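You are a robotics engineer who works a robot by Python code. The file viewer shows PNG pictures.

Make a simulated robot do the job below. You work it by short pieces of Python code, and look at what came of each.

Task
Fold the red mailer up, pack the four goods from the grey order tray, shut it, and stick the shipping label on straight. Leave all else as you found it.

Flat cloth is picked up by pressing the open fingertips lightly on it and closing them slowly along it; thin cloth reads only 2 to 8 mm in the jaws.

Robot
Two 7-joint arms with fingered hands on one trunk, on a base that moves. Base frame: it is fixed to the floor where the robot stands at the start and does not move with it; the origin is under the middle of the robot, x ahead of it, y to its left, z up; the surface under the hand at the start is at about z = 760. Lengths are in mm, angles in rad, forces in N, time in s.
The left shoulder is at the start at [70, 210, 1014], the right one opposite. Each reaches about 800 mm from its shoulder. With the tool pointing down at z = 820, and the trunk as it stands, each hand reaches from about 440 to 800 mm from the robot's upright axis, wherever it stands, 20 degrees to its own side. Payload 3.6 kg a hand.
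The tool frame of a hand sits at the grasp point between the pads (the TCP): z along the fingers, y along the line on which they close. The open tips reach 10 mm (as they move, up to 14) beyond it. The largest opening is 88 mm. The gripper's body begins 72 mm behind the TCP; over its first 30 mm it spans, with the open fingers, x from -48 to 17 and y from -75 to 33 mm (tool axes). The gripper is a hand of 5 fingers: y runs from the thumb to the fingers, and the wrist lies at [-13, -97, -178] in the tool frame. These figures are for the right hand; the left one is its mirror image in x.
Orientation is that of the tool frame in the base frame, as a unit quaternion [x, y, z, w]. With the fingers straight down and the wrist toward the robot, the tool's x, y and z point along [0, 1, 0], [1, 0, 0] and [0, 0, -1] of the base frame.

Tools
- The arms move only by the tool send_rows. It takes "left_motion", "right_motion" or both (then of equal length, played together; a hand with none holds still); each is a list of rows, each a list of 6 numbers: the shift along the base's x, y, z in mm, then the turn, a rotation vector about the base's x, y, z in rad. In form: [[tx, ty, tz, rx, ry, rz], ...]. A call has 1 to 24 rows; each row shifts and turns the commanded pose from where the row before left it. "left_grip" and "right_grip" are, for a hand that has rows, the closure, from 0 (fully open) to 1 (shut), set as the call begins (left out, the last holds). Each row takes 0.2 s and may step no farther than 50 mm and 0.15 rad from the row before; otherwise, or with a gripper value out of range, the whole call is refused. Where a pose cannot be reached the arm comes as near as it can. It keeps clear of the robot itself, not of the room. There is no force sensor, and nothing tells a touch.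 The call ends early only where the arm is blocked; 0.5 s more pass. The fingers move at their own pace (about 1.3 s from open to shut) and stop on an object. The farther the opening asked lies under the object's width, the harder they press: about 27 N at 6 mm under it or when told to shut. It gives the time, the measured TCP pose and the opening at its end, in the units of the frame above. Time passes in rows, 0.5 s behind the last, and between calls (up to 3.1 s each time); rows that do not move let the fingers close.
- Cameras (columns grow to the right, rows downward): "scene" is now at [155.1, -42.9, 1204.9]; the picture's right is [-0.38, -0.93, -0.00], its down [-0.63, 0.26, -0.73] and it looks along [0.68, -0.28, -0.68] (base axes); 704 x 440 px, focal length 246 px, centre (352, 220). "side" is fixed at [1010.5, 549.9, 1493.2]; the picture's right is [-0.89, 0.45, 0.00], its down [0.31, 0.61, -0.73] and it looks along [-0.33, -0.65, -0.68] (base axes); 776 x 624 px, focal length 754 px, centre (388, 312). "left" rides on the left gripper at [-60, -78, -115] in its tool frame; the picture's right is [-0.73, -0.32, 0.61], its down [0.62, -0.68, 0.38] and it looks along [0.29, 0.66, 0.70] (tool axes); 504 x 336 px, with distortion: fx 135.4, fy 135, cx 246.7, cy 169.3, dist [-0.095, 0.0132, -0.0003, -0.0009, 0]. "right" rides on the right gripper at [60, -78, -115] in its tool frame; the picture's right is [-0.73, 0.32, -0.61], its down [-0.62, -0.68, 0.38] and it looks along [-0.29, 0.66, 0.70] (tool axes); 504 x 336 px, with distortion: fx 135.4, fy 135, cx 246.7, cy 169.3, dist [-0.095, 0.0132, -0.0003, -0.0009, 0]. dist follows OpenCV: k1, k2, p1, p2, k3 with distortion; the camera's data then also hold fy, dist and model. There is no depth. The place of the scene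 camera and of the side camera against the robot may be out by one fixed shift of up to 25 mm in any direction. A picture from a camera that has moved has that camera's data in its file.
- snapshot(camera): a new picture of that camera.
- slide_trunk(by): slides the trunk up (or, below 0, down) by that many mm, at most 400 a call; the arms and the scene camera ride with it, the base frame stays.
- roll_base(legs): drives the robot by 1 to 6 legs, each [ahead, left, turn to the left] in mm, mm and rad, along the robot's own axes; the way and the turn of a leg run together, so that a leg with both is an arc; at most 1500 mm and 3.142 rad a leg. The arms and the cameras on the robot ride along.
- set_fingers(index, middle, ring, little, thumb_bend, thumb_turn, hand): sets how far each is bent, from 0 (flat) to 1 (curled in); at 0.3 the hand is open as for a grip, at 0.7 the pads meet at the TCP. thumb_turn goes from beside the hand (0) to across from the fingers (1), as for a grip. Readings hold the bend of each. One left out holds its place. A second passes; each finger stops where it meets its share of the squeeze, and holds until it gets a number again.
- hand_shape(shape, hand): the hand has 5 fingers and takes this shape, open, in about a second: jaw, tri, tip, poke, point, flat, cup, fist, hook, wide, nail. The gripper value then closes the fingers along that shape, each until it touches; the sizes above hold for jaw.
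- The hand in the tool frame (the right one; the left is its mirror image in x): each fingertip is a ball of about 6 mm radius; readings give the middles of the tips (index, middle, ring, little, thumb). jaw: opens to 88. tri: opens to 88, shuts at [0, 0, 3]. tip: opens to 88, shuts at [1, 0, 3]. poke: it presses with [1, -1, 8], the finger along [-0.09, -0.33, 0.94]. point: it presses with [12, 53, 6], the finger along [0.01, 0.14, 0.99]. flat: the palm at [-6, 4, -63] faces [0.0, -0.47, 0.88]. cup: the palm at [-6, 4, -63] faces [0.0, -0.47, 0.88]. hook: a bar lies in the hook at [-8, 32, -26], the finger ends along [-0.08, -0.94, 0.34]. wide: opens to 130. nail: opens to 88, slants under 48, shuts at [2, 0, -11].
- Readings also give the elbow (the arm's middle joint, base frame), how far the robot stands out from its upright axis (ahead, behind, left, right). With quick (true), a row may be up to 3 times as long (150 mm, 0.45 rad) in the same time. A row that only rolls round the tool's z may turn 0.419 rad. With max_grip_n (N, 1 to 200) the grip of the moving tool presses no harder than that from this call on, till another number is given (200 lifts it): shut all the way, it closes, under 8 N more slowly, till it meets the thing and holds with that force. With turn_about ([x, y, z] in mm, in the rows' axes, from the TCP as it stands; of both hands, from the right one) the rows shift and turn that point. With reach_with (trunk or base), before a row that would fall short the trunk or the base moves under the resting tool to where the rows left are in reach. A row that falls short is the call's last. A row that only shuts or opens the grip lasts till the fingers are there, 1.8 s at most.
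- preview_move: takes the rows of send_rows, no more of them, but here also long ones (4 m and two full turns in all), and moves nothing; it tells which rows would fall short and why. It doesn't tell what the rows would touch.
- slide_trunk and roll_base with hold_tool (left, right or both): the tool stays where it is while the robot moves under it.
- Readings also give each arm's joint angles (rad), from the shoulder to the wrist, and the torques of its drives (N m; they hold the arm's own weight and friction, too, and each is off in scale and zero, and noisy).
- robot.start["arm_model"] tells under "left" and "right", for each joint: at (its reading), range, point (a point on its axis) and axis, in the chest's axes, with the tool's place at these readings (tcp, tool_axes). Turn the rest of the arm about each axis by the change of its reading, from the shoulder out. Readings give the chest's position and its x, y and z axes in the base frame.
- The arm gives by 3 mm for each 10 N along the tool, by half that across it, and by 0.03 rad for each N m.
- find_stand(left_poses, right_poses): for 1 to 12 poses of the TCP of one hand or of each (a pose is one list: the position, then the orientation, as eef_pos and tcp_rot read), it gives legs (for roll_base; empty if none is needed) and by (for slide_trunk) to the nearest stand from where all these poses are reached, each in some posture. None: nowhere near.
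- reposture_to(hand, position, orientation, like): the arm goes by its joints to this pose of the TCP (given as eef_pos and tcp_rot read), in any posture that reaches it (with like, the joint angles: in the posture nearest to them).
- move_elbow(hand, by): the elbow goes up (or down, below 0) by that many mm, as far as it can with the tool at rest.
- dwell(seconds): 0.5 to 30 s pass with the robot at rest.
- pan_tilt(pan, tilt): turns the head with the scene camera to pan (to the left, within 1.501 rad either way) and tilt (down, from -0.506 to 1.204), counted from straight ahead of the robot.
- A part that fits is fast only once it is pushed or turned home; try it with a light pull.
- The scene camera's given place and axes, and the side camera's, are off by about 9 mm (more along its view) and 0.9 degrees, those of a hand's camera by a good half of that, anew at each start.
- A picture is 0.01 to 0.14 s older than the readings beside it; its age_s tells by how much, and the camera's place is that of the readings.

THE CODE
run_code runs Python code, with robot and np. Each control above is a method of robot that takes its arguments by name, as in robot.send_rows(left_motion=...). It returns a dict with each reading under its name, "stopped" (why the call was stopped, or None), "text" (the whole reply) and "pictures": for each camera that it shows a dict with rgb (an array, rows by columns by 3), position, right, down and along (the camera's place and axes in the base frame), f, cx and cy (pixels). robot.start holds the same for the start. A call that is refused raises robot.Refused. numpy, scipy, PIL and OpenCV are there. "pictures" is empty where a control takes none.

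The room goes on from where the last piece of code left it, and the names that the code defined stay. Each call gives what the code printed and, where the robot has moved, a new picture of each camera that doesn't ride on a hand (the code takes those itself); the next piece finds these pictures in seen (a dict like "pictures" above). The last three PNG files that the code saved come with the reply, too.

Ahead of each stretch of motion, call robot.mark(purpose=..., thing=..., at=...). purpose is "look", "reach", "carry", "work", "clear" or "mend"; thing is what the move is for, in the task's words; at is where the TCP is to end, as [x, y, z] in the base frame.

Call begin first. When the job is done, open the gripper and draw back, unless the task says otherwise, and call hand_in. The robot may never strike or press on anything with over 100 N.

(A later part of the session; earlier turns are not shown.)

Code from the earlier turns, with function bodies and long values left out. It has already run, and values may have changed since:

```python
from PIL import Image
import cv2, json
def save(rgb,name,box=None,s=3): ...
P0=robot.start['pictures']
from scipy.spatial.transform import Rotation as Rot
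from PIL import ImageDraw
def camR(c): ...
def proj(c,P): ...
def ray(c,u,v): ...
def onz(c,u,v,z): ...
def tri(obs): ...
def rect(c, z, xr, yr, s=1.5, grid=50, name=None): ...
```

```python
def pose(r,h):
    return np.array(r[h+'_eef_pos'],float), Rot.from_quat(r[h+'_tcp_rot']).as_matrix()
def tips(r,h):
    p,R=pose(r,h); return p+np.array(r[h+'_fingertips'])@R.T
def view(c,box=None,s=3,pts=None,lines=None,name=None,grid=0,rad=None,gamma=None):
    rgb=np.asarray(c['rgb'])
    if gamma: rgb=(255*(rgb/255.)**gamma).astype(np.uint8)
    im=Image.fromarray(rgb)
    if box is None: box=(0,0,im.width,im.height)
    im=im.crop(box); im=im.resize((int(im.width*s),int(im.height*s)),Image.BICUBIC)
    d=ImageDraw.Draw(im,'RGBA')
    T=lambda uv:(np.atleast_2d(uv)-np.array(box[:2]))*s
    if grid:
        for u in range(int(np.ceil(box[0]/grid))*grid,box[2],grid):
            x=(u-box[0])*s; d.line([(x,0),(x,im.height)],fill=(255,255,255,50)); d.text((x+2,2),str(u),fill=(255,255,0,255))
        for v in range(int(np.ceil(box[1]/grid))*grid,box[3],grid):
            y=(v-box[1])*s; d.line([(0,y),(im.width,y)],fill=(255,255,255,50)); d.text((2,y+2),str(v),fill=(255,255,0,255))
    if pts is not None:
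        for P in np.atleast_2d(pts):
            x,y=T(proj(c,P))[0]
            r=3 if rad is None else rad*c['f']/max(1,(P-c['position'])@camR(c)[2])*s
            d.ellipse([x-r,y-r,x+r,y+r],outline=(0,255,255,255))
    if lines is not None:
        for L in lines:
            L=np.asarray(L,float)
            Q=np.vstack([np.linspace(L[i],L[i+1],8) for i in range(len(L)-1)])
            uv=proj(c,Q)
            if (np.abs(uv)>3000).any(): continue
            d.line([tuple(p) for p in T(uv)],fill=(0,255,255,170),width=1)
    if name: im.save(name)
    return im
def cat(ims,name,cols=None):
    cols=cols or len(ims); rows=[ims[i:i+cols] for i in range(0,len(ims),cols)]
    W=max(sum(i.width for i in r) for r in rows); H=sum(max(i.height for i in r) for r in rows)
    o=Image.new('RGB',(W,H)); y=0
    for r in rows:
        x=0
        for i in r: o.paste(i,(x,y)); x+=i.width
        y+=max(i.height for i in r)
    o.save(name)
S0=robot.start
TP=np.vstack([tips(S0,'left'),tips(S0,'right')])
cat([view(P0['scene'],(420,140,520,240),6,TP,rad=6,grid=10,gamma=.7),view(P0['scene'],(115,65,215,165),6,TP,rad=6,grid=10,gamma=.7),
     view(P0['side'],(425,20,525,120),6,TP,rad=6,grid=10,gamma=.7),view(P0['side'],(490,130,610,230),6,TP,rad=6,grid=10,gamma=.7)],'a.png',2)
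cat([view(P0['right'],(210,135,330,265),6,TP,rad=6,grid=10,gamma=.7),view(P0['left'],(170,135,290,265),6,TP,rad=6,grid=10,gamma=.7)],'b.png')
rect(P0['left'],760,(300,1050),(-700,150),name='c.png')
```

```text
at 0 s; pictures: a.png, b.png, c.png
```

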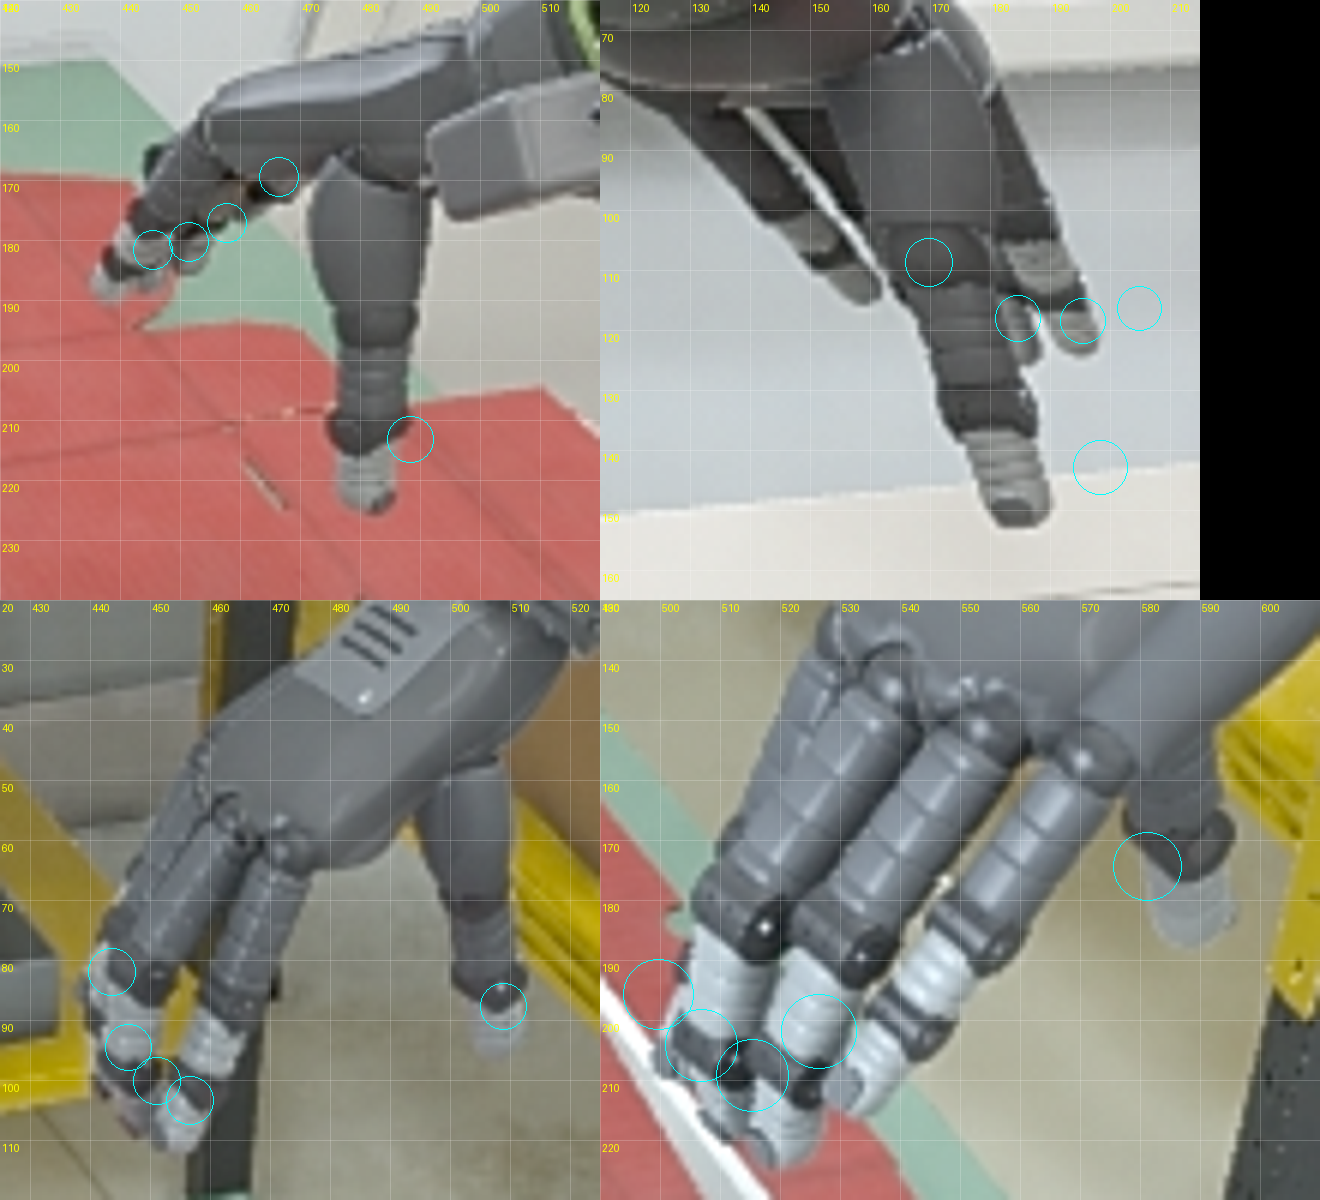

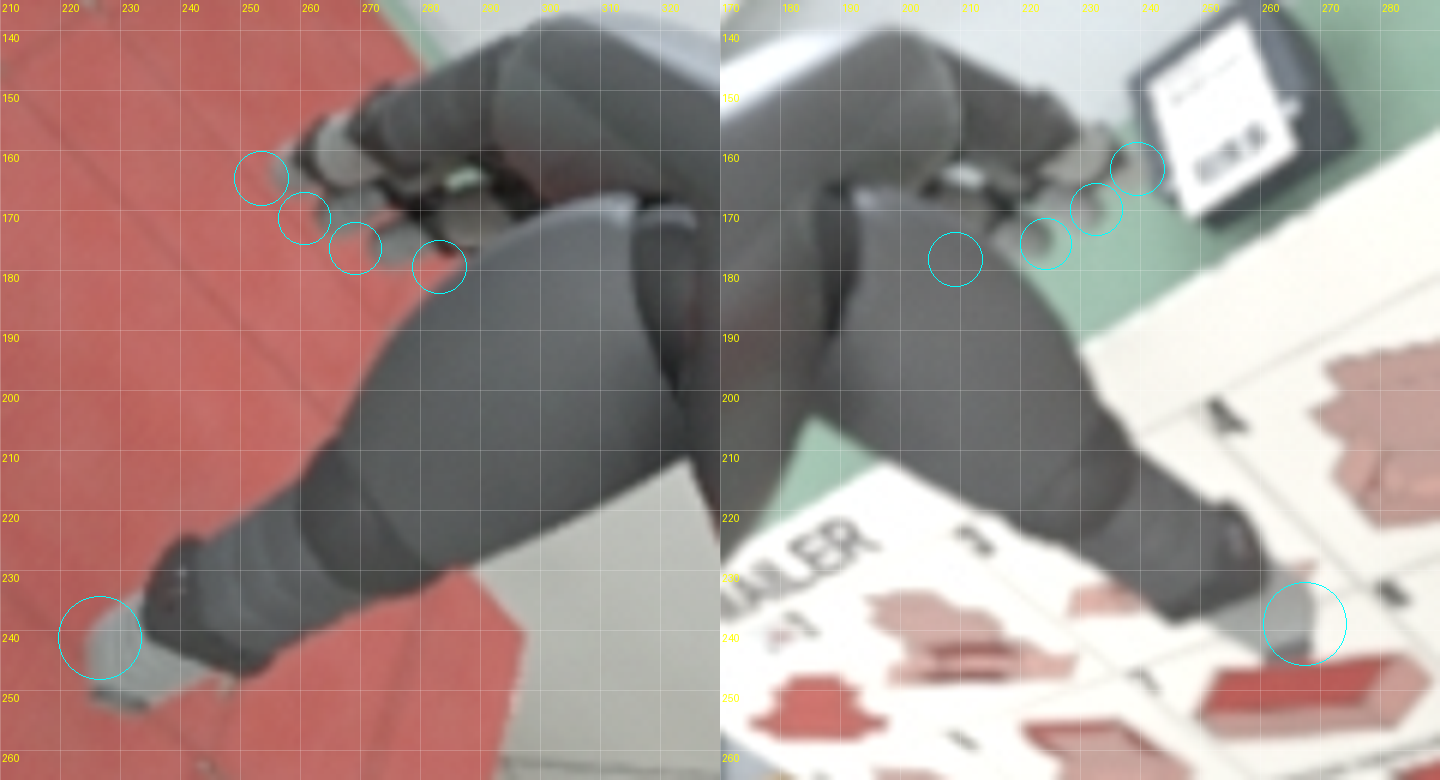

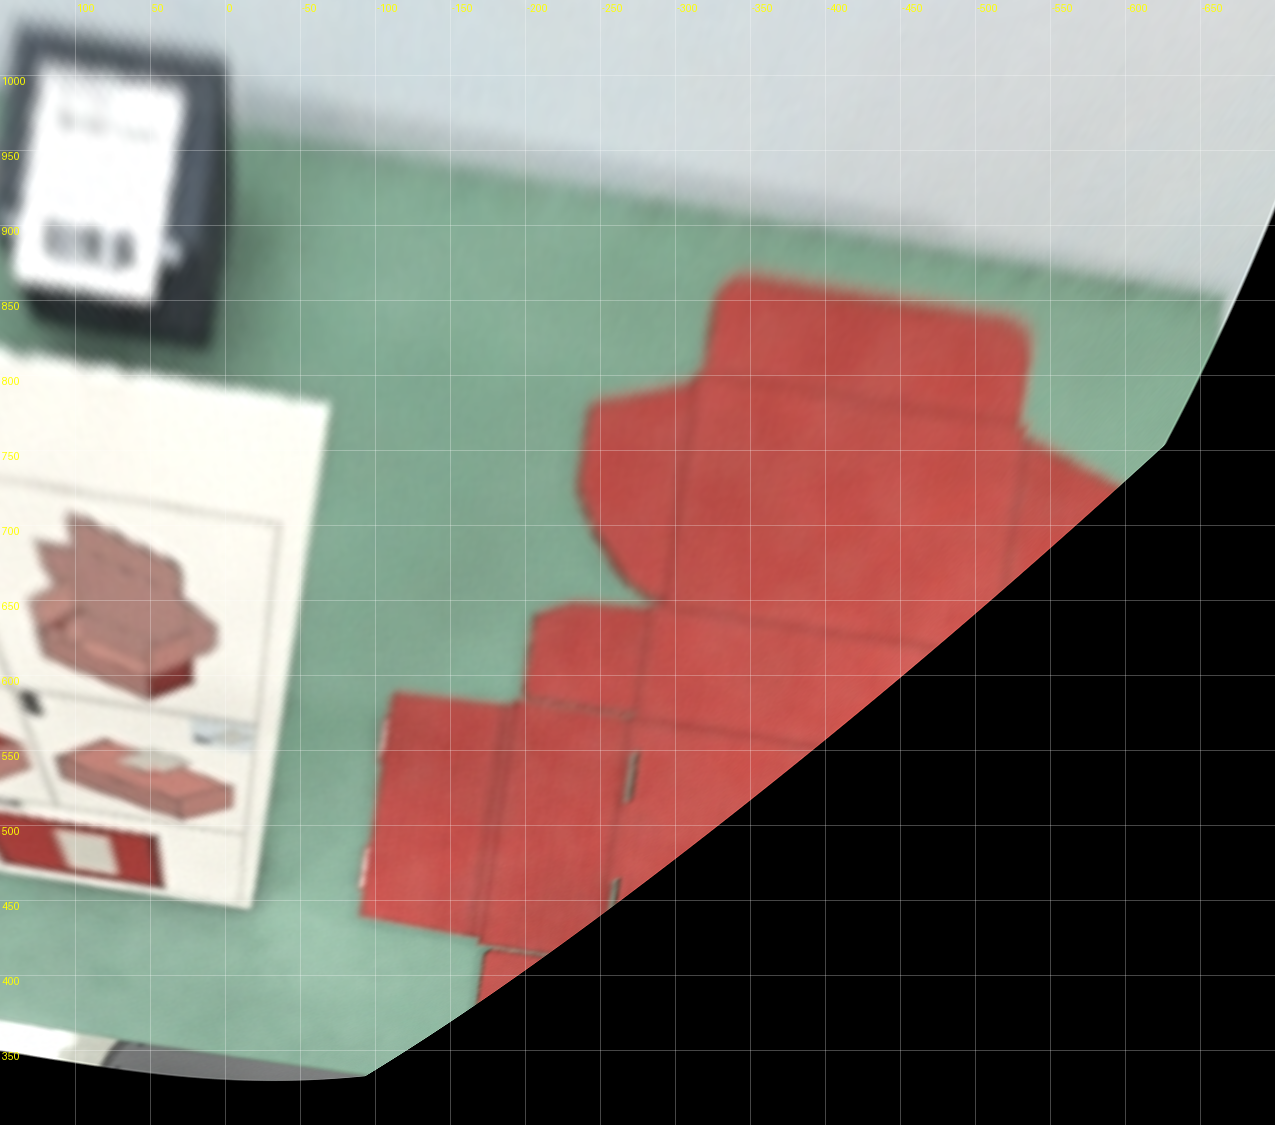

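```python
from scipy.optimize import least_squares
def r2px(c,col,row,xr1=1050,yr1=150,s=1.5,z=760):
    return proj(c,[xr1-row/s,yr1-col/s,z])[0]
rp={'scene':dict(LIb=(380,706),LIf=(344,931),LBs0=(621,769),LBs1=(613,821),LFs0=(601,899),LFs1=(594,948),RBs0=(971,828),RBs1=(965,876),RFs0=(952,953),RFs1=(944,1005),RIb=(1223,843),RIf=(1186,1067),LBe=(523,631),LD=(582,415),BB=(281,634),BF=(236,917),LFe=(456,1050),TK=(1022,438),RBe=(1110,724)),
'side':dict(LIb=(381,685),LBs0=(631,744),LBs1=(624,794),LFs0=(611,872),LFs1=(605,923),RBs0=(990,793),RBs1=(982,843),RFs0=(970,923),RFs1=(963,972),RIb=(1245,803),RIf=(1213,1031),LBe=(526,603),LD=(581,388),BB=(284,618),LFe=(466,1025),TK=(1033,402),RBe=(1128,687),RD=(1135,464)),
'right':dict(LIb=(401,682),LIf=(365,915),LBs0=(655,745),LBs1=(648,799),LFs0=(633,880),LFs1=(625,932),RIf=(1250,1054),LBe=(553,599),LD=(613,375),BB=(301,608),BF=(255,905),LFe=(483,1037)),
'left':dict(LIb=(393,692),LIf=(360,916),LBs0=(634,752),LBs1=(627,802),LFs0=(615,879),LBe=(533,615),LD=(591,402),BF=(251,908),TK=(1021,425))}
OBS=[]  # (camname, picture, pointname or xyz, uv, sigma)
for cn,d in rp.items():
    for k,(a,b) in d.items(): OBS.append((cn,P0[cn],k,r2px(P0[cn],a,b),0.6))
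TL,TR=tips(S0,'left'),tips(S0,'right')
for cn,P,uv in [('scene',TR[0],(438.5,186.5)),('scene',TR[1],(444.3,185.5)),('scene',TR[2],(451.3,182.5)),('scene',TR[4],(481,221.2)),
 ('scene',TL[0],(194.2,120.3)),('scene',TL[1],(184.8,122.2)),('scene',TL[3],(158.2,111.8)),('scene',TL[4],(183.8,148.2)),
 ('side',TR[0],(454.2,108)),('side',TR[4],(507.5,92.8)),('side',TL[2],(519,218.7)),('side',TL[3],(532,210.5)),('side',TL[4],(588.5,181.5)),
 ('right',TR[0],(259,163.5)),('right',TR[1],(266.5,170.3)),('right',TR[2],(274.5,175)),('right',TR[4],(231,245.5)),
 ('left',TL[0],(235.5,163)),('left',TL[1],(229.5,169.5)),('left',TL[2],(221,175.5)),('left',TL[4],(261.5,240.5))]:
    OBS.append((cn,P0[cn],np.array(P),np.array(uv),1.2))
CAL={k:np.zeros(6) for k in ['scene','side','left','right']}; CAL['shift']=np.zeros(3)
def fix(c,cn,cal=None):
    cal=cal or CAL; R=camR(c); d=cal[cn]
    c2=dict(c); c2['position']=np.asarray(c['position'])+R.T@d[:3]+(cal['shift'] if cn in('scene','side') else 0)
    R2=Rot.from_rotvec(d[3:]).as_matrix()@R
    c2['right'],c2['down'],c2['along']=R2; return c2
def runBA(OBS,planar=(),zprior=(762,4),verbose=True):
    names=sorted({o[2] for o in OBS if isinstance(o[2],str)})
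    names=[n for n in names if sum(1 for o in OBS if isinstance(o[2],str) and o[2]==n)>=2]
    X0=[tri([(fix(o[1],o[0]),*o[3]) for o in OBS if isinstance(o[2],str) and o[2]==n])[0] for n in names]
    cams=['scene','side','left','right']
    x0=np.r_[np.concatenate([CAL[k] for k in cams]),CAL['shift'],762,np.ravel(X0)]
    def un(x):
        cal={k:x[6*i:6*i+6] for i,k in enumerate(cams)}; cal['shift']=x[24:27]
        return cal,x[27],dict(zip(names,x[28:].reshape(-1,3)))
    def f(x,raw=False):
        cal,z0,Pn=un(x); r=[]; cache={}
        for cn,c,k,uv,sg in OBS:
            if isinstance(k,str) and k not in Pn: continue
            if id(c) not in cache: cache[id(c)]=fix(c,cn,cal)
            e=proj(cache[id(c)],Pn[k] if isinstance(k,str) else k)[0]-uv
            r.append((cn,k,e) if raw else e/sg)
        if raw: return r
        for k in cams:
            m=1 if k in('scene','side') else .6
            r.append(cal[k]/(m*np.array([5,5,8,.01,.01,.01])))
        r.append(cal['shift']/12)
        r.append([(Pn[n][2]-z0)/.5 for n in planar if n in Pn]); r.append([(z0-zprior[0])/zprior[1]])
        return np.concatenate(r)
    s=least_squares(f,x0,loss='soft_l1',x_scale='jac')
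    cal,z0,Pn=un(s.x)
    if verbose:
        for k in cal: print(k,np.round(cal[k][:3],1),np.round(np.degrees(cal[k][3:]),2))
        print('z0',z0,'sd',np.sqrt(np.linalg.inv(s.jac.T@s.jac)[27,27]))
        for cn,k,e in f(s.x,True):
            if np.linalg.norm(e)>1.3: print(' res',cn,k if isinstance(k,str) else np.round(k),np.round(e,1))
    return cal,z0,Pn
np.set_printoptions(suppress=True,precision=2,linewidth=160)
slots=['LBs0','LBs1','LFs0','LFs1','RBs0','RBs1','RFs0','RFs1']
cal,z0,Pn=runBA(OBS,slots,zprior=(762,10)); CAL.update(cal)
for k,v in Pn.items(): print(k,v)
```

```text
scene [-0.4 -2.6 -0.3] [0.12 0.14 0.49]
side [ 0.2 -0.2  9.3] [-0.01 -0.68 -0.37]
left [ 2.2  0.2 -2.1] [-0.21 -0.87  0.41]
right [-3.7  1.5  8.5] [0.06 0.78 0.27]
shift [  3.1 -19.1   1.7] []
z0 760.2101434583662 sd 1.789357840232732
 res side [ 618.   53. 1058.] [ 1.6 -0.2]
 res side [ 518.   30. 1057.] [-1.9  0.5]
 res left [ 518.   30. 1057.] [ 0.8 -2.2]
BB [630.69 -54.99 760.84]
BF [441.05 -26.29 761.65]
LBe [ 637.42 -217.01  758.86]
LBs0 [ 544.17 -283.72  760.31]
LBs1 [ 510.54 -279.13  760.15]
LD [ 779.88 -254.89  759.16]
LFe [ 356.64 -174.1   758.94]
LFs0 [ 458.56 -270.6   760.12]
LFs1 [ 424.84 -265.88  760.21]
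LIb [ 584.47 -120.4   759.64]
LIf [434.5  -98.19 761.1 ]
RBe [ 577.87 -612.04  760.86]
RBs0 [ 508.36 -520.73  760.21]
RBs1 [ 475.17 -515.73  760.23]
RFs0 [ 422.64 -506.97  760.31]
RFs1 [ 389.07 -502.9   760.14]
RIb [ 499.4  -690.2   760.02]
RIf [ 348.79 -666.85  760.48]
TK [ 767.42 -550.18  760.87]
at 0 s; pictures: none, as the robot has not moved
```

```python
def F(pics,k): return fix(pics[k],k)
ctr=np.mean([Pn[k] for k in slots],0)
dY=np.mean([Pn[k] for k in slots[:4]],0)-np.mean([Pn[k] for k in slots[4:]],0)
yaw0=np.arctan2(-dY[0],dY[1]); print(ctr,yaw0,np.degrees(yaw0),np.linalg.norm(dY))
def frame(o,yaw):
    T=np.eye(4); T[:3,:3]=Rot.from_euler('z',yaw).as_matrix(); T[:3,3]=o; return T
def ap(T,P):
    P=np.asarray(P,float); return P@T[:3,:3].T+T[:3,3]
def rectT(c,T,z,xr,yr,s=2,grid=20,name=None,gamma=None):
    xs=xr[1]-(np.arange(int((xr[1]-xr[0])*s))+.5)/s; ys=yr[1]-(np.arange(int((yr[1]-yr[0])*s))+.5)/s
    Y,X=np.meshgrid(ys,xs)
    uv=proj(c,ap(T,np.c_[X.ravel(),Y.ravel(),np.full(X.size,z)])).astype(np.float32)
    im=cv2.remap(np.asarray(c['rgb']),uv[:,0].reshape(X.shape)-0.5,uv[:,1].reshape(X.shape)-0.5,cv2.INTER_CUBIC)
    if gamma: im=(255*(im/255.)**gamma).astype(np.uint8)
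    im=Image.fromarray(im); d=ImageDraw.Draw(im,'RGBA')
    if grid:
        for x in range(int(np.ceil(xr[0]/grid))*grid,xr[1],grid):
            r=(xr[1]-x)*s; d.line([(0,r),(im.width,r)],fill=(255,255,255,45)); d.text((2,r),str(x),fill=(255,255,0,255))
        for y in range(int(np.ceil(yr[0]/grid))*grid,yr[1],grid):
            r=(yr[1]-y)*s; d.line([(r,0),(r,im.height)],fill=(255,255,255,45)); d.text((r+2,2),str(y),fill=(255,255,0,255))
    if name: im.save(name)
    return im
TB0=frame(ctr,yaw0)
rectT(F(P0,'side'),TB0,0,(-220,460),(-330,330),2,name='a.png')
rectT(F(P0,'scene'),TB0,0,(-220,460),(-330,330),2,name='b.png')
```

```text
[ 466.67 -393.21  760.21] -0.14973820036572497 -8.579366912840321 239.43129767436602
at 0 s; pictures: a.png, b.png
```

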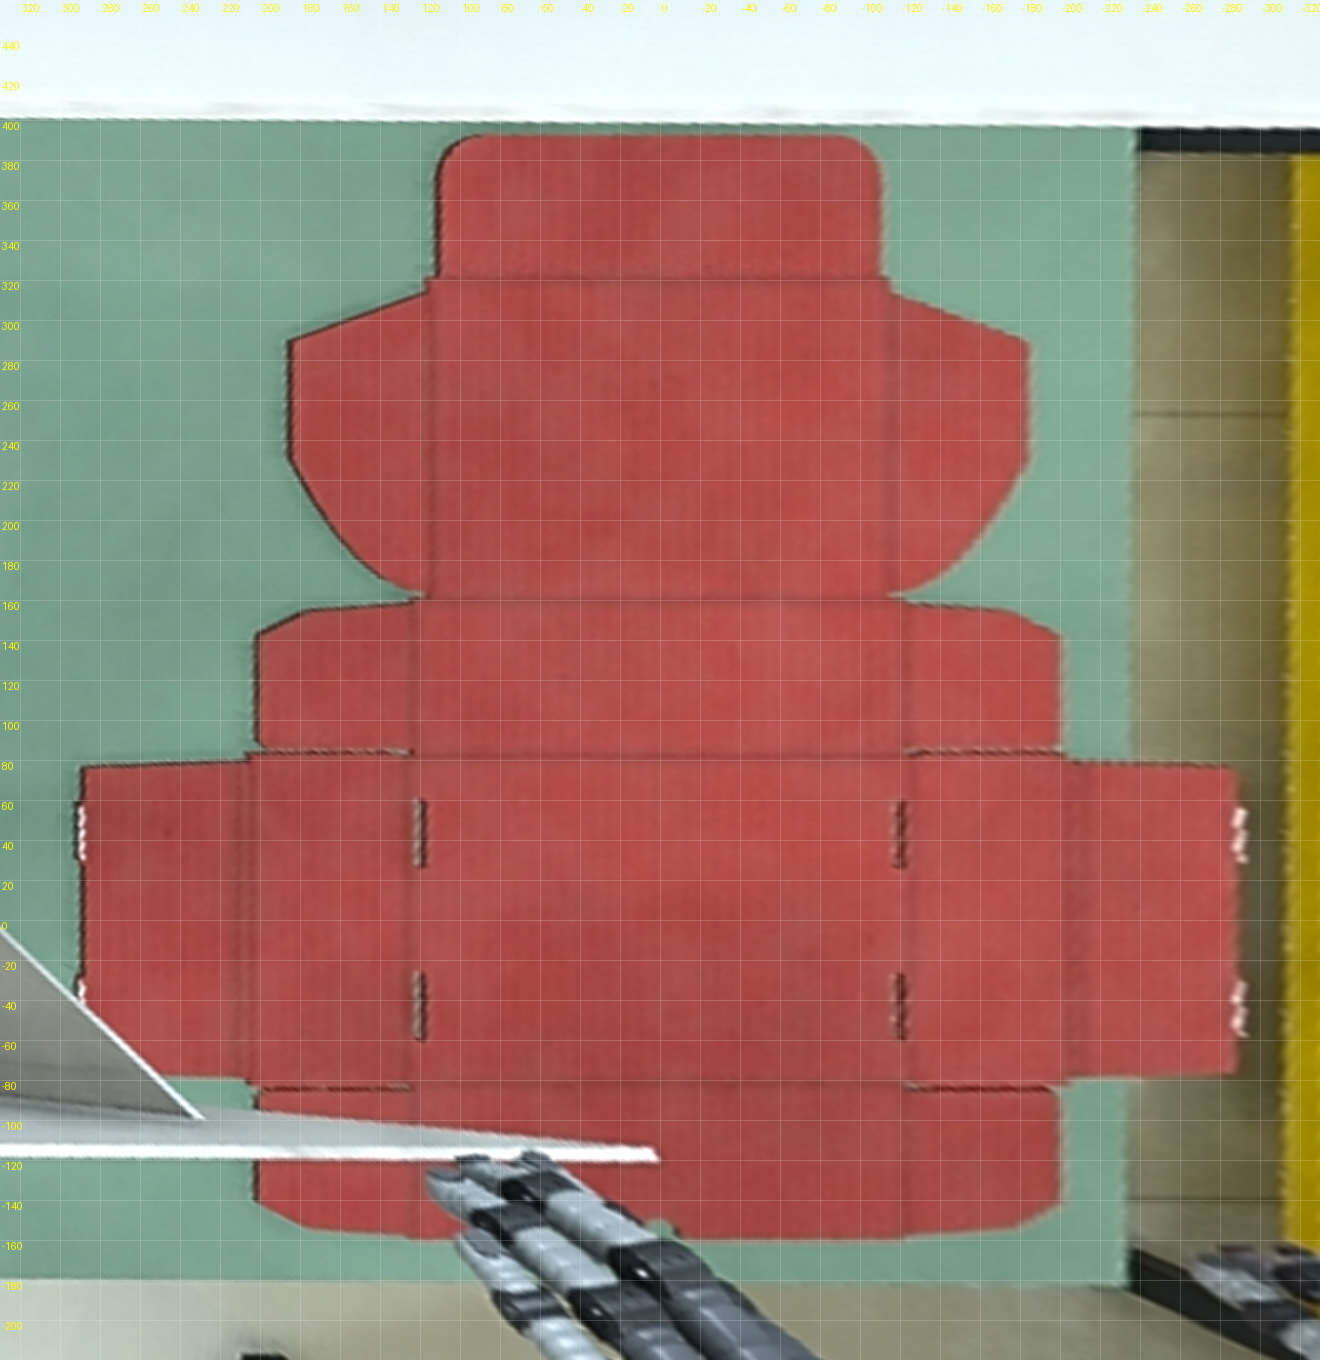

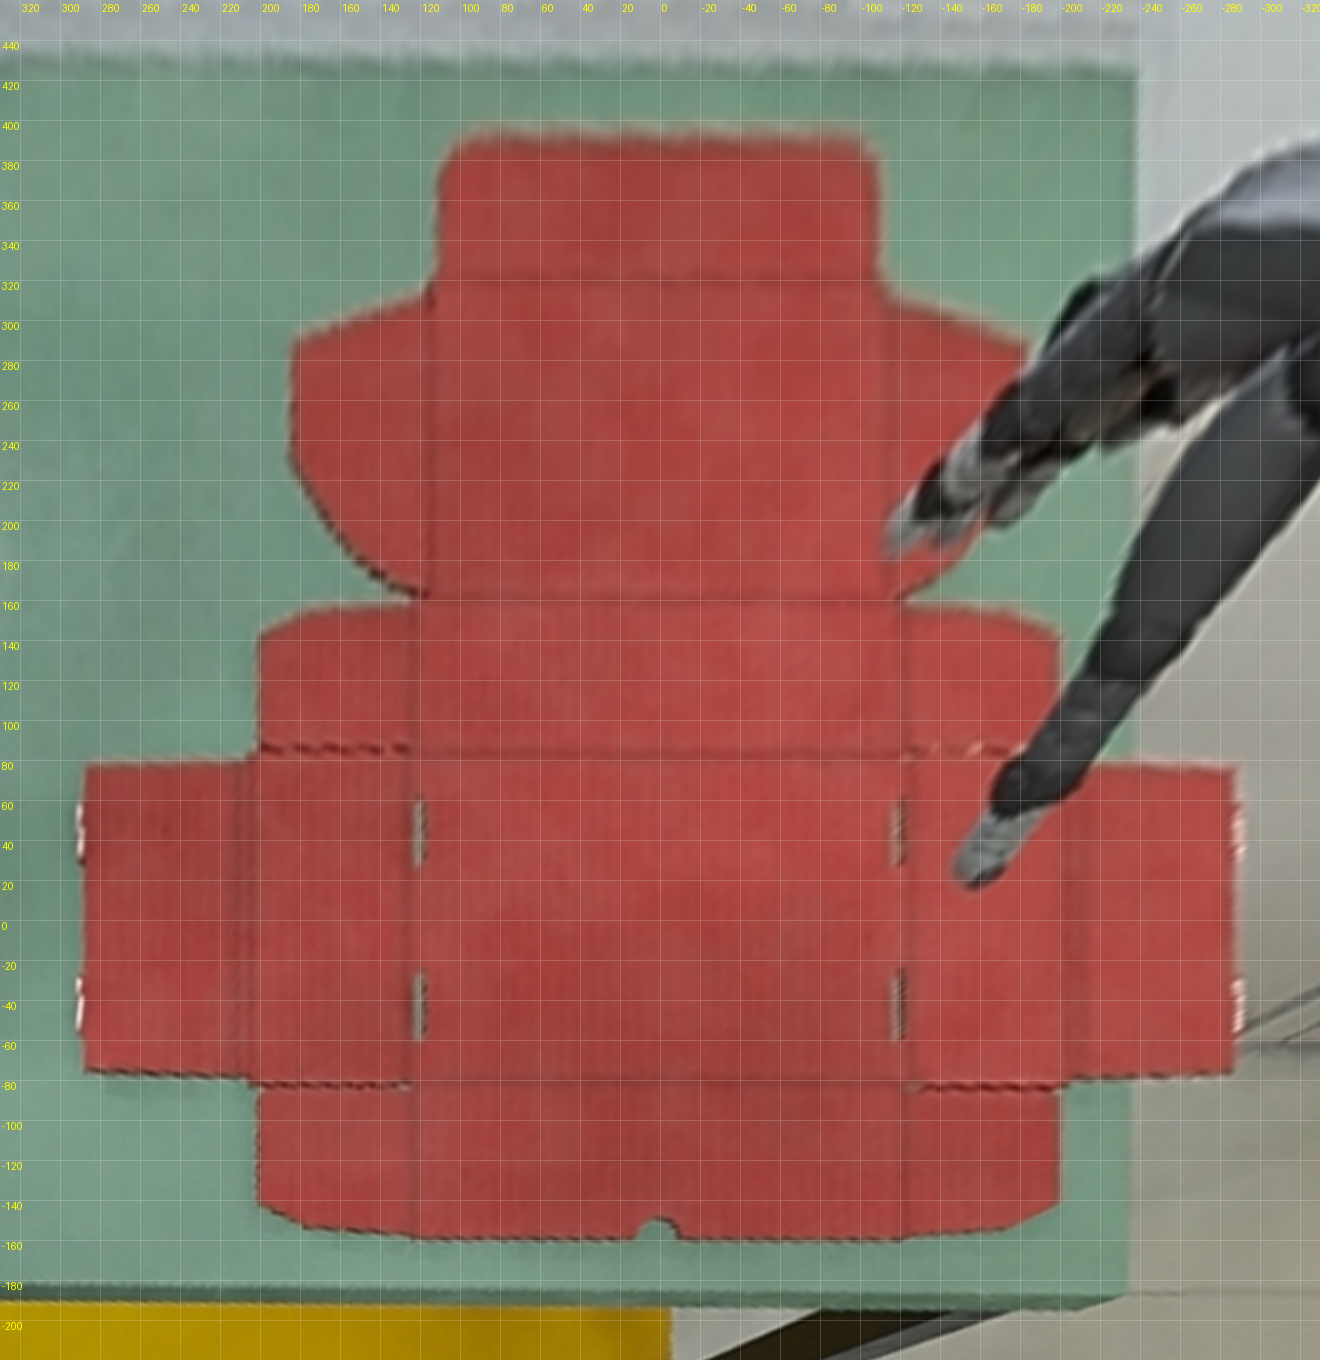

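```python
cs=F(P0,'side'); cc=F(P0,'scene')
Ti=np.linalg.inv(TB0)
for n,uv in dict(leg1=(603,245),leg2=(710,221),shelfleg=(463,119),robotbase=(690,362)).items():
    p=onz(cs,*uv,0); print(n,p,ap(Ti,p))
for n,uv in dict(shelfleg=(588,239),benchleg=(455,384)).items():
    p=onz(cc,*uv,0); print(n,p,ap(Ti,p))
im1=rectT(cs,TB0,0-760,(-1500,700),(-1800,600),.45,grid=200)
im2=rectT(cc,TB0,0-760,(-1500,700),(-1800,600),.45,grid=200)
im1.save('a.png'); im2.save('b.png')
view(cs,(480,0,776,420),3,name='c.png',grid=20,gamma=.7)
print(ap(Ti,[2,-1.3,0]))
```

```text
leg1 [-498.56 -862.72    0.  ] [-884.39 -608.25 -760.21]
leg2 [-902.28 -801.69    0.  ] [-1292.69  -608.13  -760.21]
shelfleg [ -532.24 -1772.52     0.  ] [ -781.96 -1512.89  -760.21]
robotbase [-373.48 -345.16    0.  ] [-837.91  -77.82 -760.21]
shelfleg [  609.14 -1941.64     0.  ] [  371.87 -1509.85  -760.21]
benchleg [ 261.16 -574.21    0.  ] [-176.21 -209.64 -760.21]
[-517.93  318.2  -760.21]
at 0 s; pictures: a.png, b.png, c.png
```

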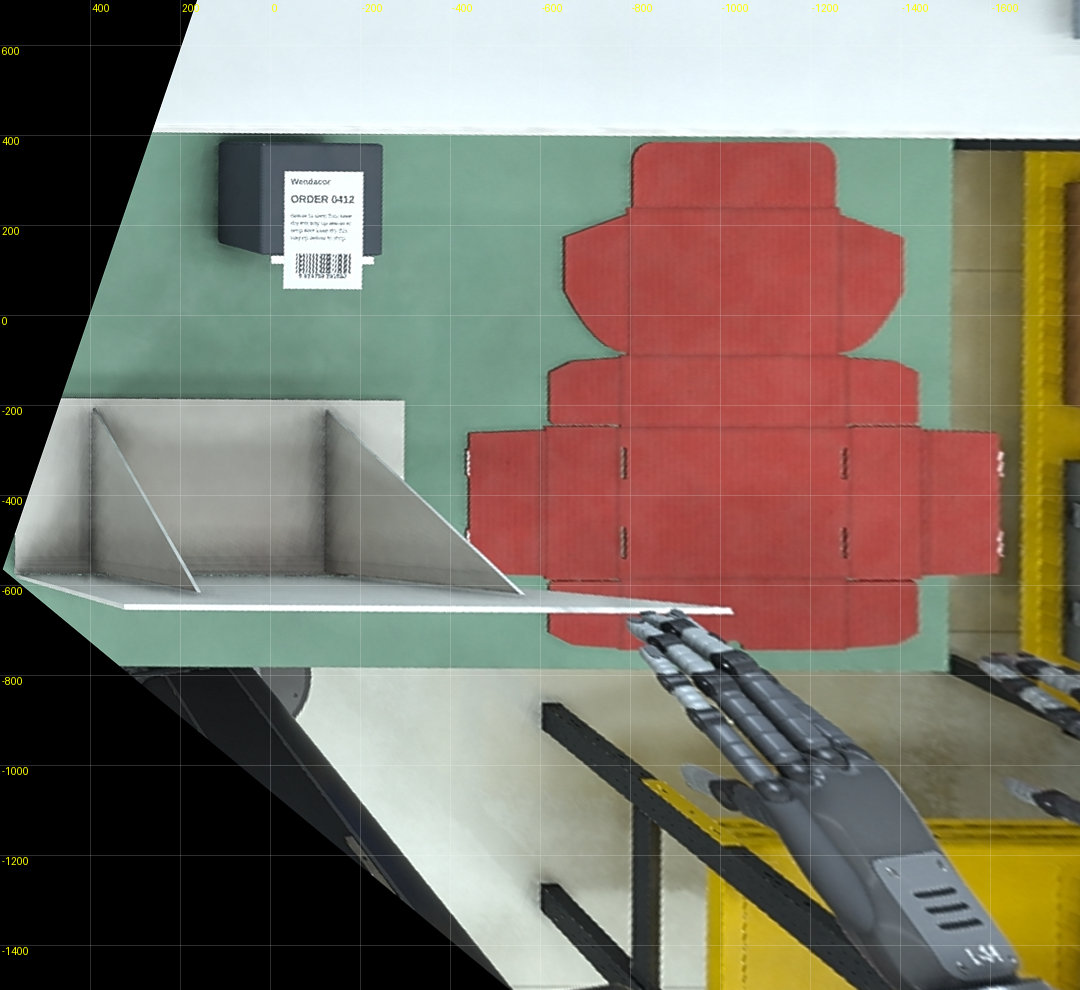

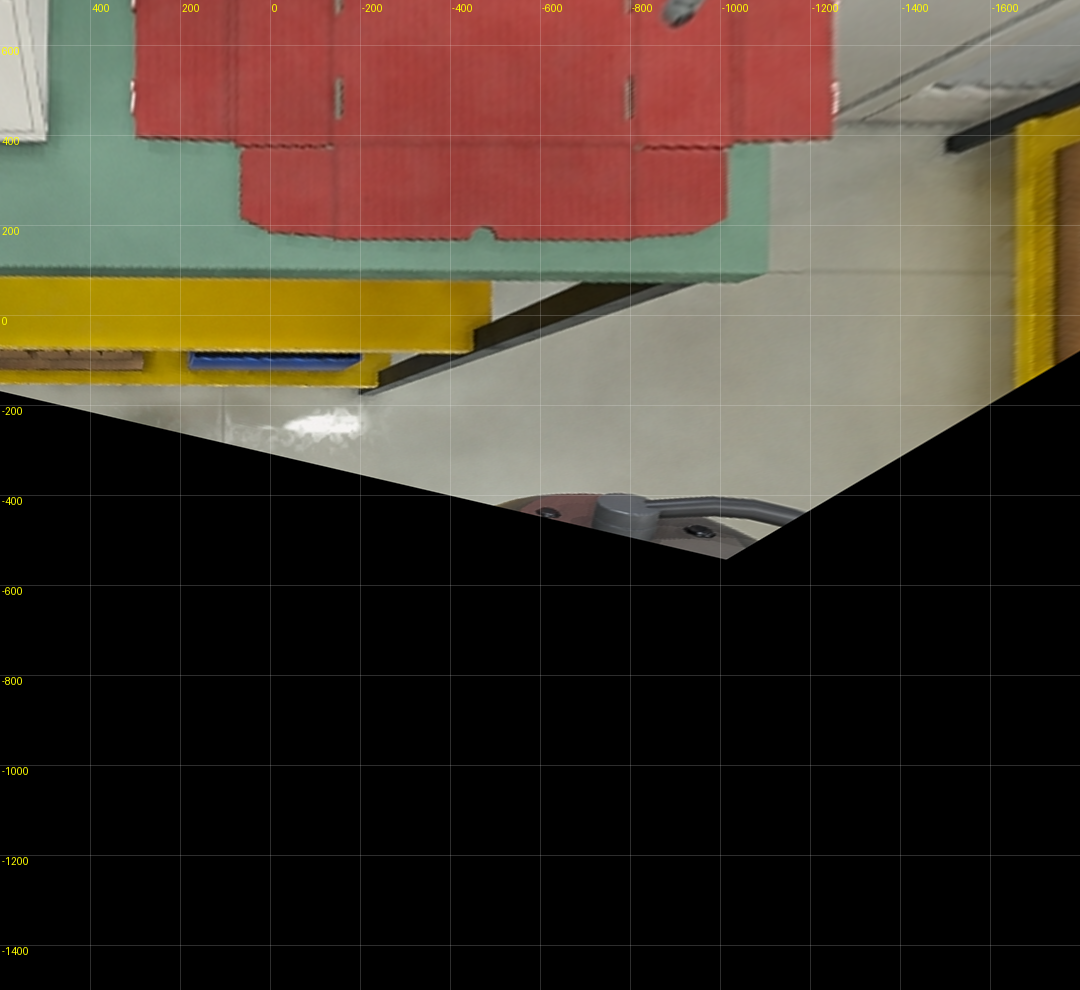

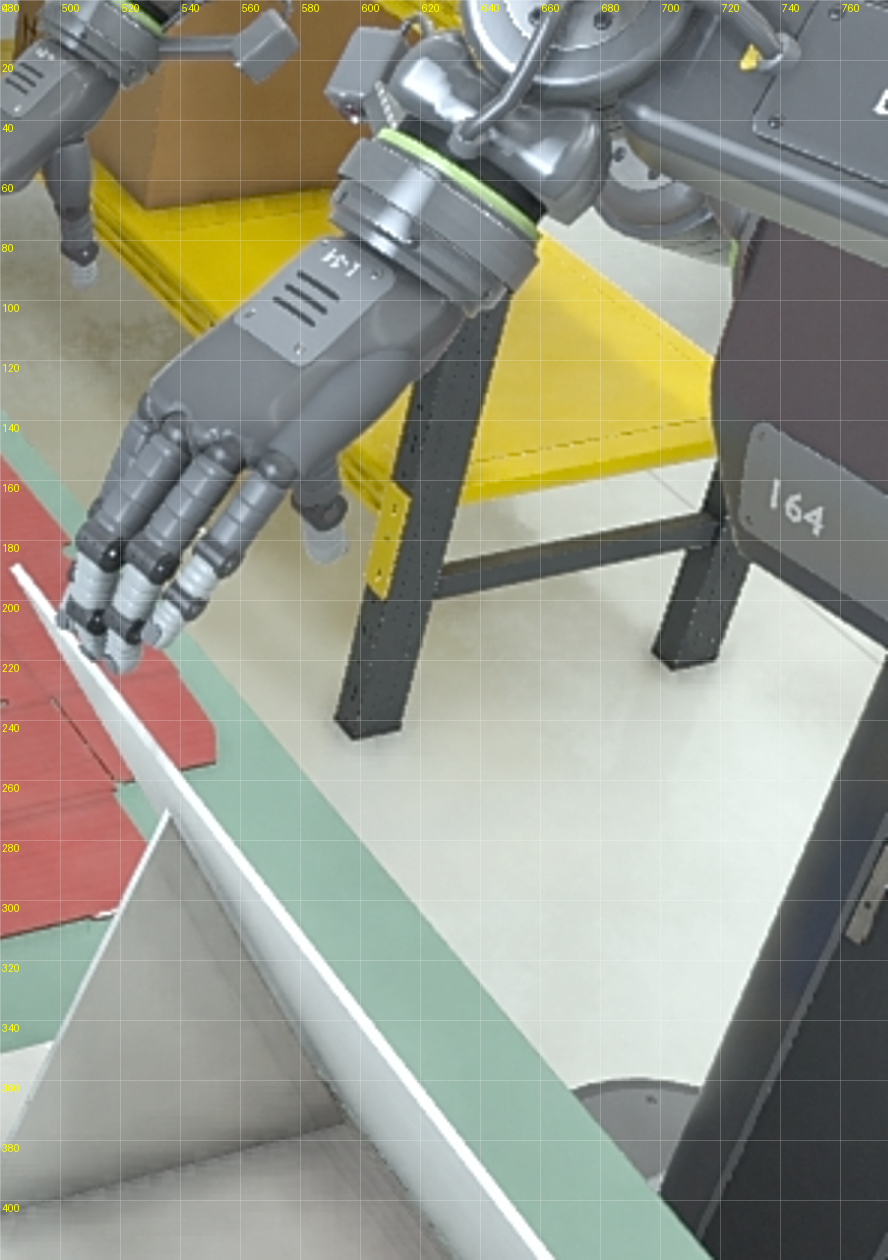

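```python
AM=robot.start['arm_model']
def rodr(a,t):
    K=np.array([[0,-a[2],a[1]],[a[2],0,-a[0]],[-a[1],a[0],0]]); return np.eye(3)+np.sin(t)*K+(1-np.cos(t))*K@K
for h in AM:
    for k in ['at','range','point','axis','tcp','tool_axes']: AM[h][k]=np.array(AM[h][k],float)
    AM[h]['axis']/=np.linalg.norm(AM[h]['axis'],axis=1)[:,None]
def fk(h,q):
    m=AM[h]; R=np.eye(3); t=np.zeros(3); pts=[]; axs=[]
    for i in range(7):
        p=R@m['point'][i]+t; a=R@m['axis'][i]; pts.append(p); axs.append(a)
        Ri=rodr(a,q[i]-m['at'][i]); R=Ri@R; t=Ri@(t-p)+p
    return R@m['tcp']+t, R@m['tool_axes'].T, np.array(pts), np.array(axs)
def ik(h,p,R,q0,it=80,center=0.05):
    m=AM[h]; q=np.array(q0,float); lo,hi=m['range'].T; mid=(lo+hi)/2; half=(hi-lo)/2
    for i in range(it):
        pp,RR,pts,axs=fk(h,q)
        e=np.r_[(p-pp)/300,Rot.from_matrix(R@RR.T).as_rotvec()]
        J=np.vstack([np.cross(axs,pp-pts).T/300,axs.T])
        w=np.ones(7)
        for _ in range(2):
            Jw=J*w; Jp=Jw.T@np.linalg.inv(Jw@Jw.T+1e-3*np.eye(6))
            g=-((q-mid)/half)**5*center*4*w if i<it-10 else np.zeros(7)
            dq=Jp@e+(np.eye(7)-Jp@Jw)@g
            w=np.where(((q>=hi-1e-6)&(dq>0))|((q<=lo+1e-6)&(dq<0)),0,w)
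        n=np.abs(dq).max()
        if n>.3: dq*=.3/n
        q=np.clip(q+dq,lo,hi)
    pp,RR,pts,axs=fk(h,q)
    return q,np.linalg.norm(p-pp),np.linalg.norm(Rot.from_matrix(R@RR.T).as_rotvec()),np.minimum(q-lo,hi-q).min(),pts
RD=np.array([[0,1,0],[1,0,0],[0,0,-1]],float).T
def ori(yaw=0,pitch=0,roll=0):
    # degrees; yaw left, pitch: fingers forward, roll about the forward axis (+ = top leans to the right)
    return Rot.from_euler('z',yaw,degrees=True).as_matrix()@Rot.from_euler('x',roll,degrees=True).as_matrix()@Rot.from_euler('y',-pitch,degrees=True).as_matrix()@RD
print(ori(0,30)[:,2])
FT=np.array([15,88,-16.])
tests=[('right','frontwall0',(-145,-30,-10),ori(0,28),FT),('right','frontwall1',(-50,-30,50),ori(0,0),FT),
('right','backwall0',(140,-110,-10),ori(90,28),FT),('right','backwall1',(55,-110,55),ori(90,20),FT),
('right','earF',(-95,-185,35),ori(70,0),FT),('right','side0',(0,-270,-10),ori(90,28),FT),('right','side1',(0,-120,135),ori(90,28),FT),
('right','pinch',(0,-122,22),ori(90,0),np.zeros(3)),
('left','hold',(-10,0,7),ori(-20,0),np.zeros(3)),('left','hold2',(0,50,7),ori(-90,0),np.zeros(3)),('left','hold0',(50,132,7),ori(-20,0),np.zeros(3)),
('left','side0',(-65,270,-10),ori(0,28),FT*[-1,1,1]),('left','side1',(0,120,135),ori(-90,28),FT*[-1,1,1]),('left','pinch',(0,122,22),ori(-90,0),np.zeros(3))]
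Q0={'right':np.array(S0['right_joint angles']),'left':np.array([0.6,1.6,-0.3,1.8,1.5,-0.5,0.6])}
for D,Yo,dz in [(560,0,0),(500,0,0),(500,0,120),(440,0,120),(440,0,220)]:
    print('--',D,Yo,dz)
    for h,n,p,R,off in tests:
        pc=np.array(p)-R@off+[D,Yo,760-1015-dz]
        q,ep,er,mg,pts=ik(h,pc,R,Q0[h])
        print(f'{h[0]} {n:11s} ep{ep:5.0f} er{er:5.2f} mg{mg:5.2f}',q,'elbow',np.round(pts[3]+[0,0,1015+dz]))
```

```text
[ 0.5   0.   -0.87]
-- 560 0 0
r frontwall0  ep  115 er 0.26 mg 0.00 [-1.15  2.57  0.52  2.51  0.07 -1.27  2.4 ] elbow [ 320. -364. 1101.]
r frontwall1  ep   27 er 0.05 mg 0.00 [-1.15  2.57  1.02  2.34  0.93 -1.21  1.94] elbow [ 321. -355. 1112.]
r backwall0   ep  171 er 0.48 mg 0.00 [-1.15  2.44  0.72  1.45  2.86 -0.63 -1.56] elbow [ 302. -392. 1097.]
r backwall1   ep   84 er 0.26 mg 0.00 [-1.15  2.39  0.77  1.42  2.86 -0.82 -1.58] elbow [ 294. -403. 1094.]
r earF        ep    0 er 0.00 mg 0.35 [ 0.96  1.29 -1.05  1.89  1.84 -1.07 -0.78] elbow [ 165. -497.  966.]
r side0       ep   31 er 0.11 mg 0.00 [ 1.25  0.81 -1.76  0.68  2.86 -1.41 -2.03] elbow [ 287. -412.  938.]
r side1       ep   52 er 0.20 mg 0.00 [-1.15  2.22  0.92  1.51  2.86 -0.94 -1.55] elbow [ 261. -439. 1083.]
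r pinch       ep   23 er 0.04 mg 0.00 [-1.15  2.57  0.72  1.48  2.81 -0.75 -1.44] elbow [ 321. -360. 1105.]
l hold        ep    0 er 0.00 mg 0.34 [ 1.51  0.43 -1.72  1.72  0.9  -1.07  1.15] elbow [358. 313. 995.]
l hold2       ep    0 er 0.00 mg 0.31 [ 1.35  0.49 -1.44  1.29  1.88 -1.11 -0.91] elbow [346. 332. 958.]
l hold0       ep    0 er 0.00 mg 0.42 [ 1.35  0.69 -1.47  1.58  1.02 -0.99  0.66] elbow [317. 384. 962.]
l side0       ep    0 er 0.00 mg 0.20 [ 0.38  1.4  -1.19  2.31 -0.48 -0.94  1.8 ] elbow [107. 509. 944.]
l side1       ep    0 er 0.00 mg 0.03 [ 1.19  0.75 -1.06  1.07  2.32 -1.39 -1.4 ] elbow [298. 402. 939.]
l pinch       ep    0 er 0.00 mg 0.25 [ 1.39  0.65 -1.46  1.32  1.98 -1.16 -1.03] elbow [325. 375. 973.]
-- 500 0 0
r frontwall0  ep  183 er 0.14 mg 0.00 [-1.15  2.57  0.59  2.51  0.21 -1.41  2.35] elbow [ 321. -363. 1102.]
r frontwall1  ep   46 er 0.06 mg 0.00 [-1.15  2.57  1.09  2.51  0.94 -1.41  2.1 ] elbow [ 321. -354. 1114.]
r backwall0   ep  142 er 0.42 mg 0.00 [-1.15  2.37  0.72  1.53  2.86 -0.65 -1.6 ] elbow [ 289. -410. 1091.]
r backwall1   ep   58 er 0.19 mg 0.00 [-1.15  2.3   0.76  1.55  2.86 -0.81 -1.62] elbow [ 276. -425. 1086.]
r earF        ep    0 er 0.00 mg 0.40 [ 0.5   1.45 -0.64  2.12  1.83 -0.99 -0.75] elbow [ 114. -512.  980.]
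r side0       ep   12 er 0.05 mg 0.00 [ 1.23  0.95 -1.77  0.86  2.86 -1.41 -2.05] elbow [ 257. -442.  944.]
r side1       ep    0 er 0.00 mg 0.13 [ 1.02  0.93 -0.93  1.44  2.3  -1.28 -1.29] elbow [ 248. -442.  925.]
r pinch       ep    0 er 0.00 mg 0.00 [-1.15  2.5   0.76  1.65  2.66 -0.69 -1.3 ] elbow [ 311. -377. 1102.]
l hold        ep    0 er 0.00 mg 0.29 [ 1.6   0.47 -1.83  1.96  0.85 -1.13  1.38] elbow [ 354.  325. 1016.]
l hold2       ep    0 er 0.00 mg 0.38 [ 1.33  0.64 -1.46  1.62  1.79 -1.03 -0.72] elbow [325. 371. 956.]
l hold0       ep    0 er 0.00 mg 0.38 [ 1.37  0.82 -1.54  1.87  0.93 -1.03  0.85] elbow [295. 415. 969.]
l side0       ep    0 er 0.00 mg 0.07 [ 0.31  1.5  -1.32  2.44 -0.69 -1.05  1.94] elbow [ 90. 515. 970.]
l side1       ep    0 er 0.00 mg 0.13 [ 1.02  0.93 -0.94  1.45  2.3  -1.28 -1.28] elbow [249. 444. 924.]
l pinch       ep    0 er 0.00 mg 0.32 [ 1.36  0.81 -1.45  1.65  1.9  -1.09 -0.86] elbow [295. 415. 971.]
-- 500 0 120
r frontwall0  ep  245 er 0.12 mg 0.00 [-1.15  2.57  0.24  2.51 -0.16 -1.41  2.52] elbow [ 318. -370. 1217.]
r frontwall1  ep   84 er 0.14 mg 0.00 [-1.15  2.57  0.65  2.47  0.54 -1.04  2.23] elbow [ 321. -361. 1224.]
r backwall0   ep   77 er 0.10 mg 0.00 [ 0.99  0.25 -0.67  0.18  1.87 -1.41 -2.04] elbow [ 333. -267.  990.]
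r backwall1   ep    0 er 0.00 mg 0.08 [ 0.96  0.54 -1.03  0.73  2.11 -1.34 -1.73] elbow [ 303. -345.  990.]
r earF        ep    0 er 0.00 mg 0.56 [ 0.3   1.28 -0.72  1.95  1.66 -0.84 -0.89] elbow [ 120. -498. 1042.]
r side0       ep   29 er 0.10 mg 0.00 [ 0.97  0.74 -1.67  0.54  2.86 -1.41 -2.25] elbow [ 270. -395.  996.]
r side1       ep    0 er 0.00 mg 0.15 [ 0.8   0.82 -0.89  1.26  2.22 -1.27 -1.53] elbow [ 244. -417.  992.]
r pinch       ep   56 er 0.08 mg 0.00 [-1.15  2.57  0.51  1.78  2.86 -0.38 -1.56] elbow [ 320. -364. 1221.]
l hold        ep    0 er 0.00 mg 0.27 [ 1.05  0.46 -1.57  1.79  0.47 -1.15  1.18] elbow [318. 321. 993.]
l hold2       ep    0 er 0.00 mg 0.45 [ 1.03  0.56 -1.36  1.44  1.62 -0.97 -0.89] elbow [308. 349. 999.]
l hold0       ep    0 er 0.00 mg 0.45 [ 0.88  0.71 -1.24  1.69  0.65 -0.96  0.71] elbow [267. 391. 984.]
l side0       ep    0 er 0.00 mg 0.48 [-0.04  1.19 -1.09  2.04 -0.95 -0.93  2.04] elbow [ 76. 486. 996.]
l side1       ep    0 er 0.00 mg 0.15 [ 0.8   0.82 -0.9   1.27  2.22 -1.26 -1.53] elbow [244. 419. 991.]
l pinch       ep    0 er 0.00 mg 0.40 [ 1.04  0.73 -1.34  1.5   1.74 -1.01 -1.02] elbow [ 285.  395. 1016.]
-- 440 0 120
r frontwall0  ep    0 er 0.00 mg 0.40 [-0.59  0.39 -0.96  2.04 -1.44 -1.02  1.5 ] elbow [ -81. -305.  883.]
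r frontwall1  ep   92 er 0.18 mg 0.00 [-1.15  2.57  0.63  2.51  0.56 -1.03  2.25] elbow [ 321. -362. 1223.]
r backwall0   ep   36 er 0.08 mg 0.06 [ 0.87  0.38 -0.85  0.46  2.07 -1.35 -1.95] elbow [ 304. -303.  962.]
r backwall1   ep    0 er 0.00 mg 0.22 [ 0.77  0.76 -0.97  1.2   2.09 -1.2  -1.57] elbow [ 246. -403.  976.]
r earF        ep    0 er 0.00 mg 0.37 [ 0.23  1.5  -0.85  2.14  1.7  -0.6  -0.9 ] elbow [  97. -514. 1098.]
r side0       ep   10 er 0.04 mg 0.00 [ 0.91  0.86 -1.65  0.69  2.86 -1.41 -2.29] elbow [ 242. -423.  998.]
r side1       ep    0 er 0.00 mg 0.23 [ 0.57  0.95 -0.74  1.57  2.19 -1.18 -1.46] elbow [ 191. -448.  985.]
r pinch       ep   40 er 0.26 mg 0.00 [-1.15  2.57  0.42  1.88  2.86 -0.26 -1.83] elbow [ 319. -366. 1219.]
l hold        ep    0 er 0.00 mg 0.16 [ 1.06  0.5  -1.68  1.99  0.39 -1.26  1.35] elbow [314. 332. 995.]
l hold2       ep    0 er 0.00 mg 0.50 [ 0.97  0.67 -1.38  1.72  1.48 -0.91 -0.7 ] elbow [283. 381. 994.]
l hold0       ep    0 er 0.00 mg 0.39 [ 0.81  0.82 -1.27  1.94  0.53 -1.03  0.86] elbow [240. 417. 983.]
l side0       ep    0 er 0.00 mg 0.38 [-0.22  1.23 -1.09  2.11 -1.1  -1.04  2.12] elbow [  54.  492. 1009.]
l side1       ep    0 er 0.00 mg 0.24 [ 0.58  0.96 -0.76  1.57  2.19 -1.17 -1.46] elbow [192. 451. 985.]
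l pinch       ep    0 er 0.00 mg 0.47 [ 0.96  0.86 -1.34  1.78  1.62 -0.95 -0.86] elbow [ 253.  426. 1015.]
-- 440 0 220
r frontwall0  ep    0 er 0.00 mg 0.43 [-0.46  0.32 -0.98  1.62 -1.57 -0.98  1.85] elbow [ -50. -282.  961.]
r frontwall1  ep  153 er 0.22 mg 0.00 [-1.15  2.57  0.4   2.51  0.27 -0.93  2.41] elbow [ 319. -367. 1319.]
r backwall0   ep   94 er 0.06 mg 0.00 [ 0.88  0.19 -0.61  0.03  1.83 -1.41 -2.25] elbow [ 318. -251. 1060.]
r backwall1   ep    0 er 0.00 mg 0.15 [ 0.71  0.52 -0.9   0.75  2.02 -1.26 -1.88] elbow [ 262. -343. 1037.]
r earF        ep    0 er 0.00 mg 0.64 [ 0.06  1.23 -0.79  1.88  1.6  -0.59 -1.06] elbow [  96. -492. 1117.]
r side0       ep   38 er 0.11 mg 0.00 [ 0.75  0.65 -1.59  0.37  2.86 -1.41 -2.44] elbow [ 247. -371. 1044.]
r side1       ep    0 er 0.00 mg 0.21 [ 0.49  0.79 -0.77  1.29  2.14 -1.21 -1.7 ] elbow [ 195. -414. 1044.]
r pinch       ep  112 er 0.07 mg 0.00 [-1.15  2.57  0.29  1.96  0.56  0.23  0.65] elbow [ 318. -369. 1317.]
l hold        ep    0 er 0.00 mg 0.30 [ 0.47  0.39 -1.21  1.72  0.07 -1.11  0.93] elbow [210. 304. 978.]
l hold2       ep    0 er 0.00 mg 0.56 [ 0.74  0.55 -1.29  1.45  1.42 -0.86 -0.94] elbow [ 260.  347. 1036.]
l hold0       ep    0 er 0.00 mg 0.56 [ 0.5   0.66 -1.07  1.67  0.36 -0.86  0.7 ] elbow [ 205.  380. 1016.]
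l side0       ep    0 er 0.00 mg 0.53 [-0.25  0.95 -1.02  1.68 -1.33 -0.89  2.29] elbow [  35.  446. 1038.]
l side1       ep    0 er 0.00 mg 0.21 [ 0.49  0.8  -0.77  1.3   2.14 -1.2  -1.7 ] elbow [ 196.  416. 1043.]
l pinch       ep    0 er 0.00 mg 0.53 [ 0.74  0.73 -1.26  1.52  1.56 -0.88 -1.07] elbow [ 241.  395. 1058.]
at 0 s; pictures: none, as the robot has not moved
```

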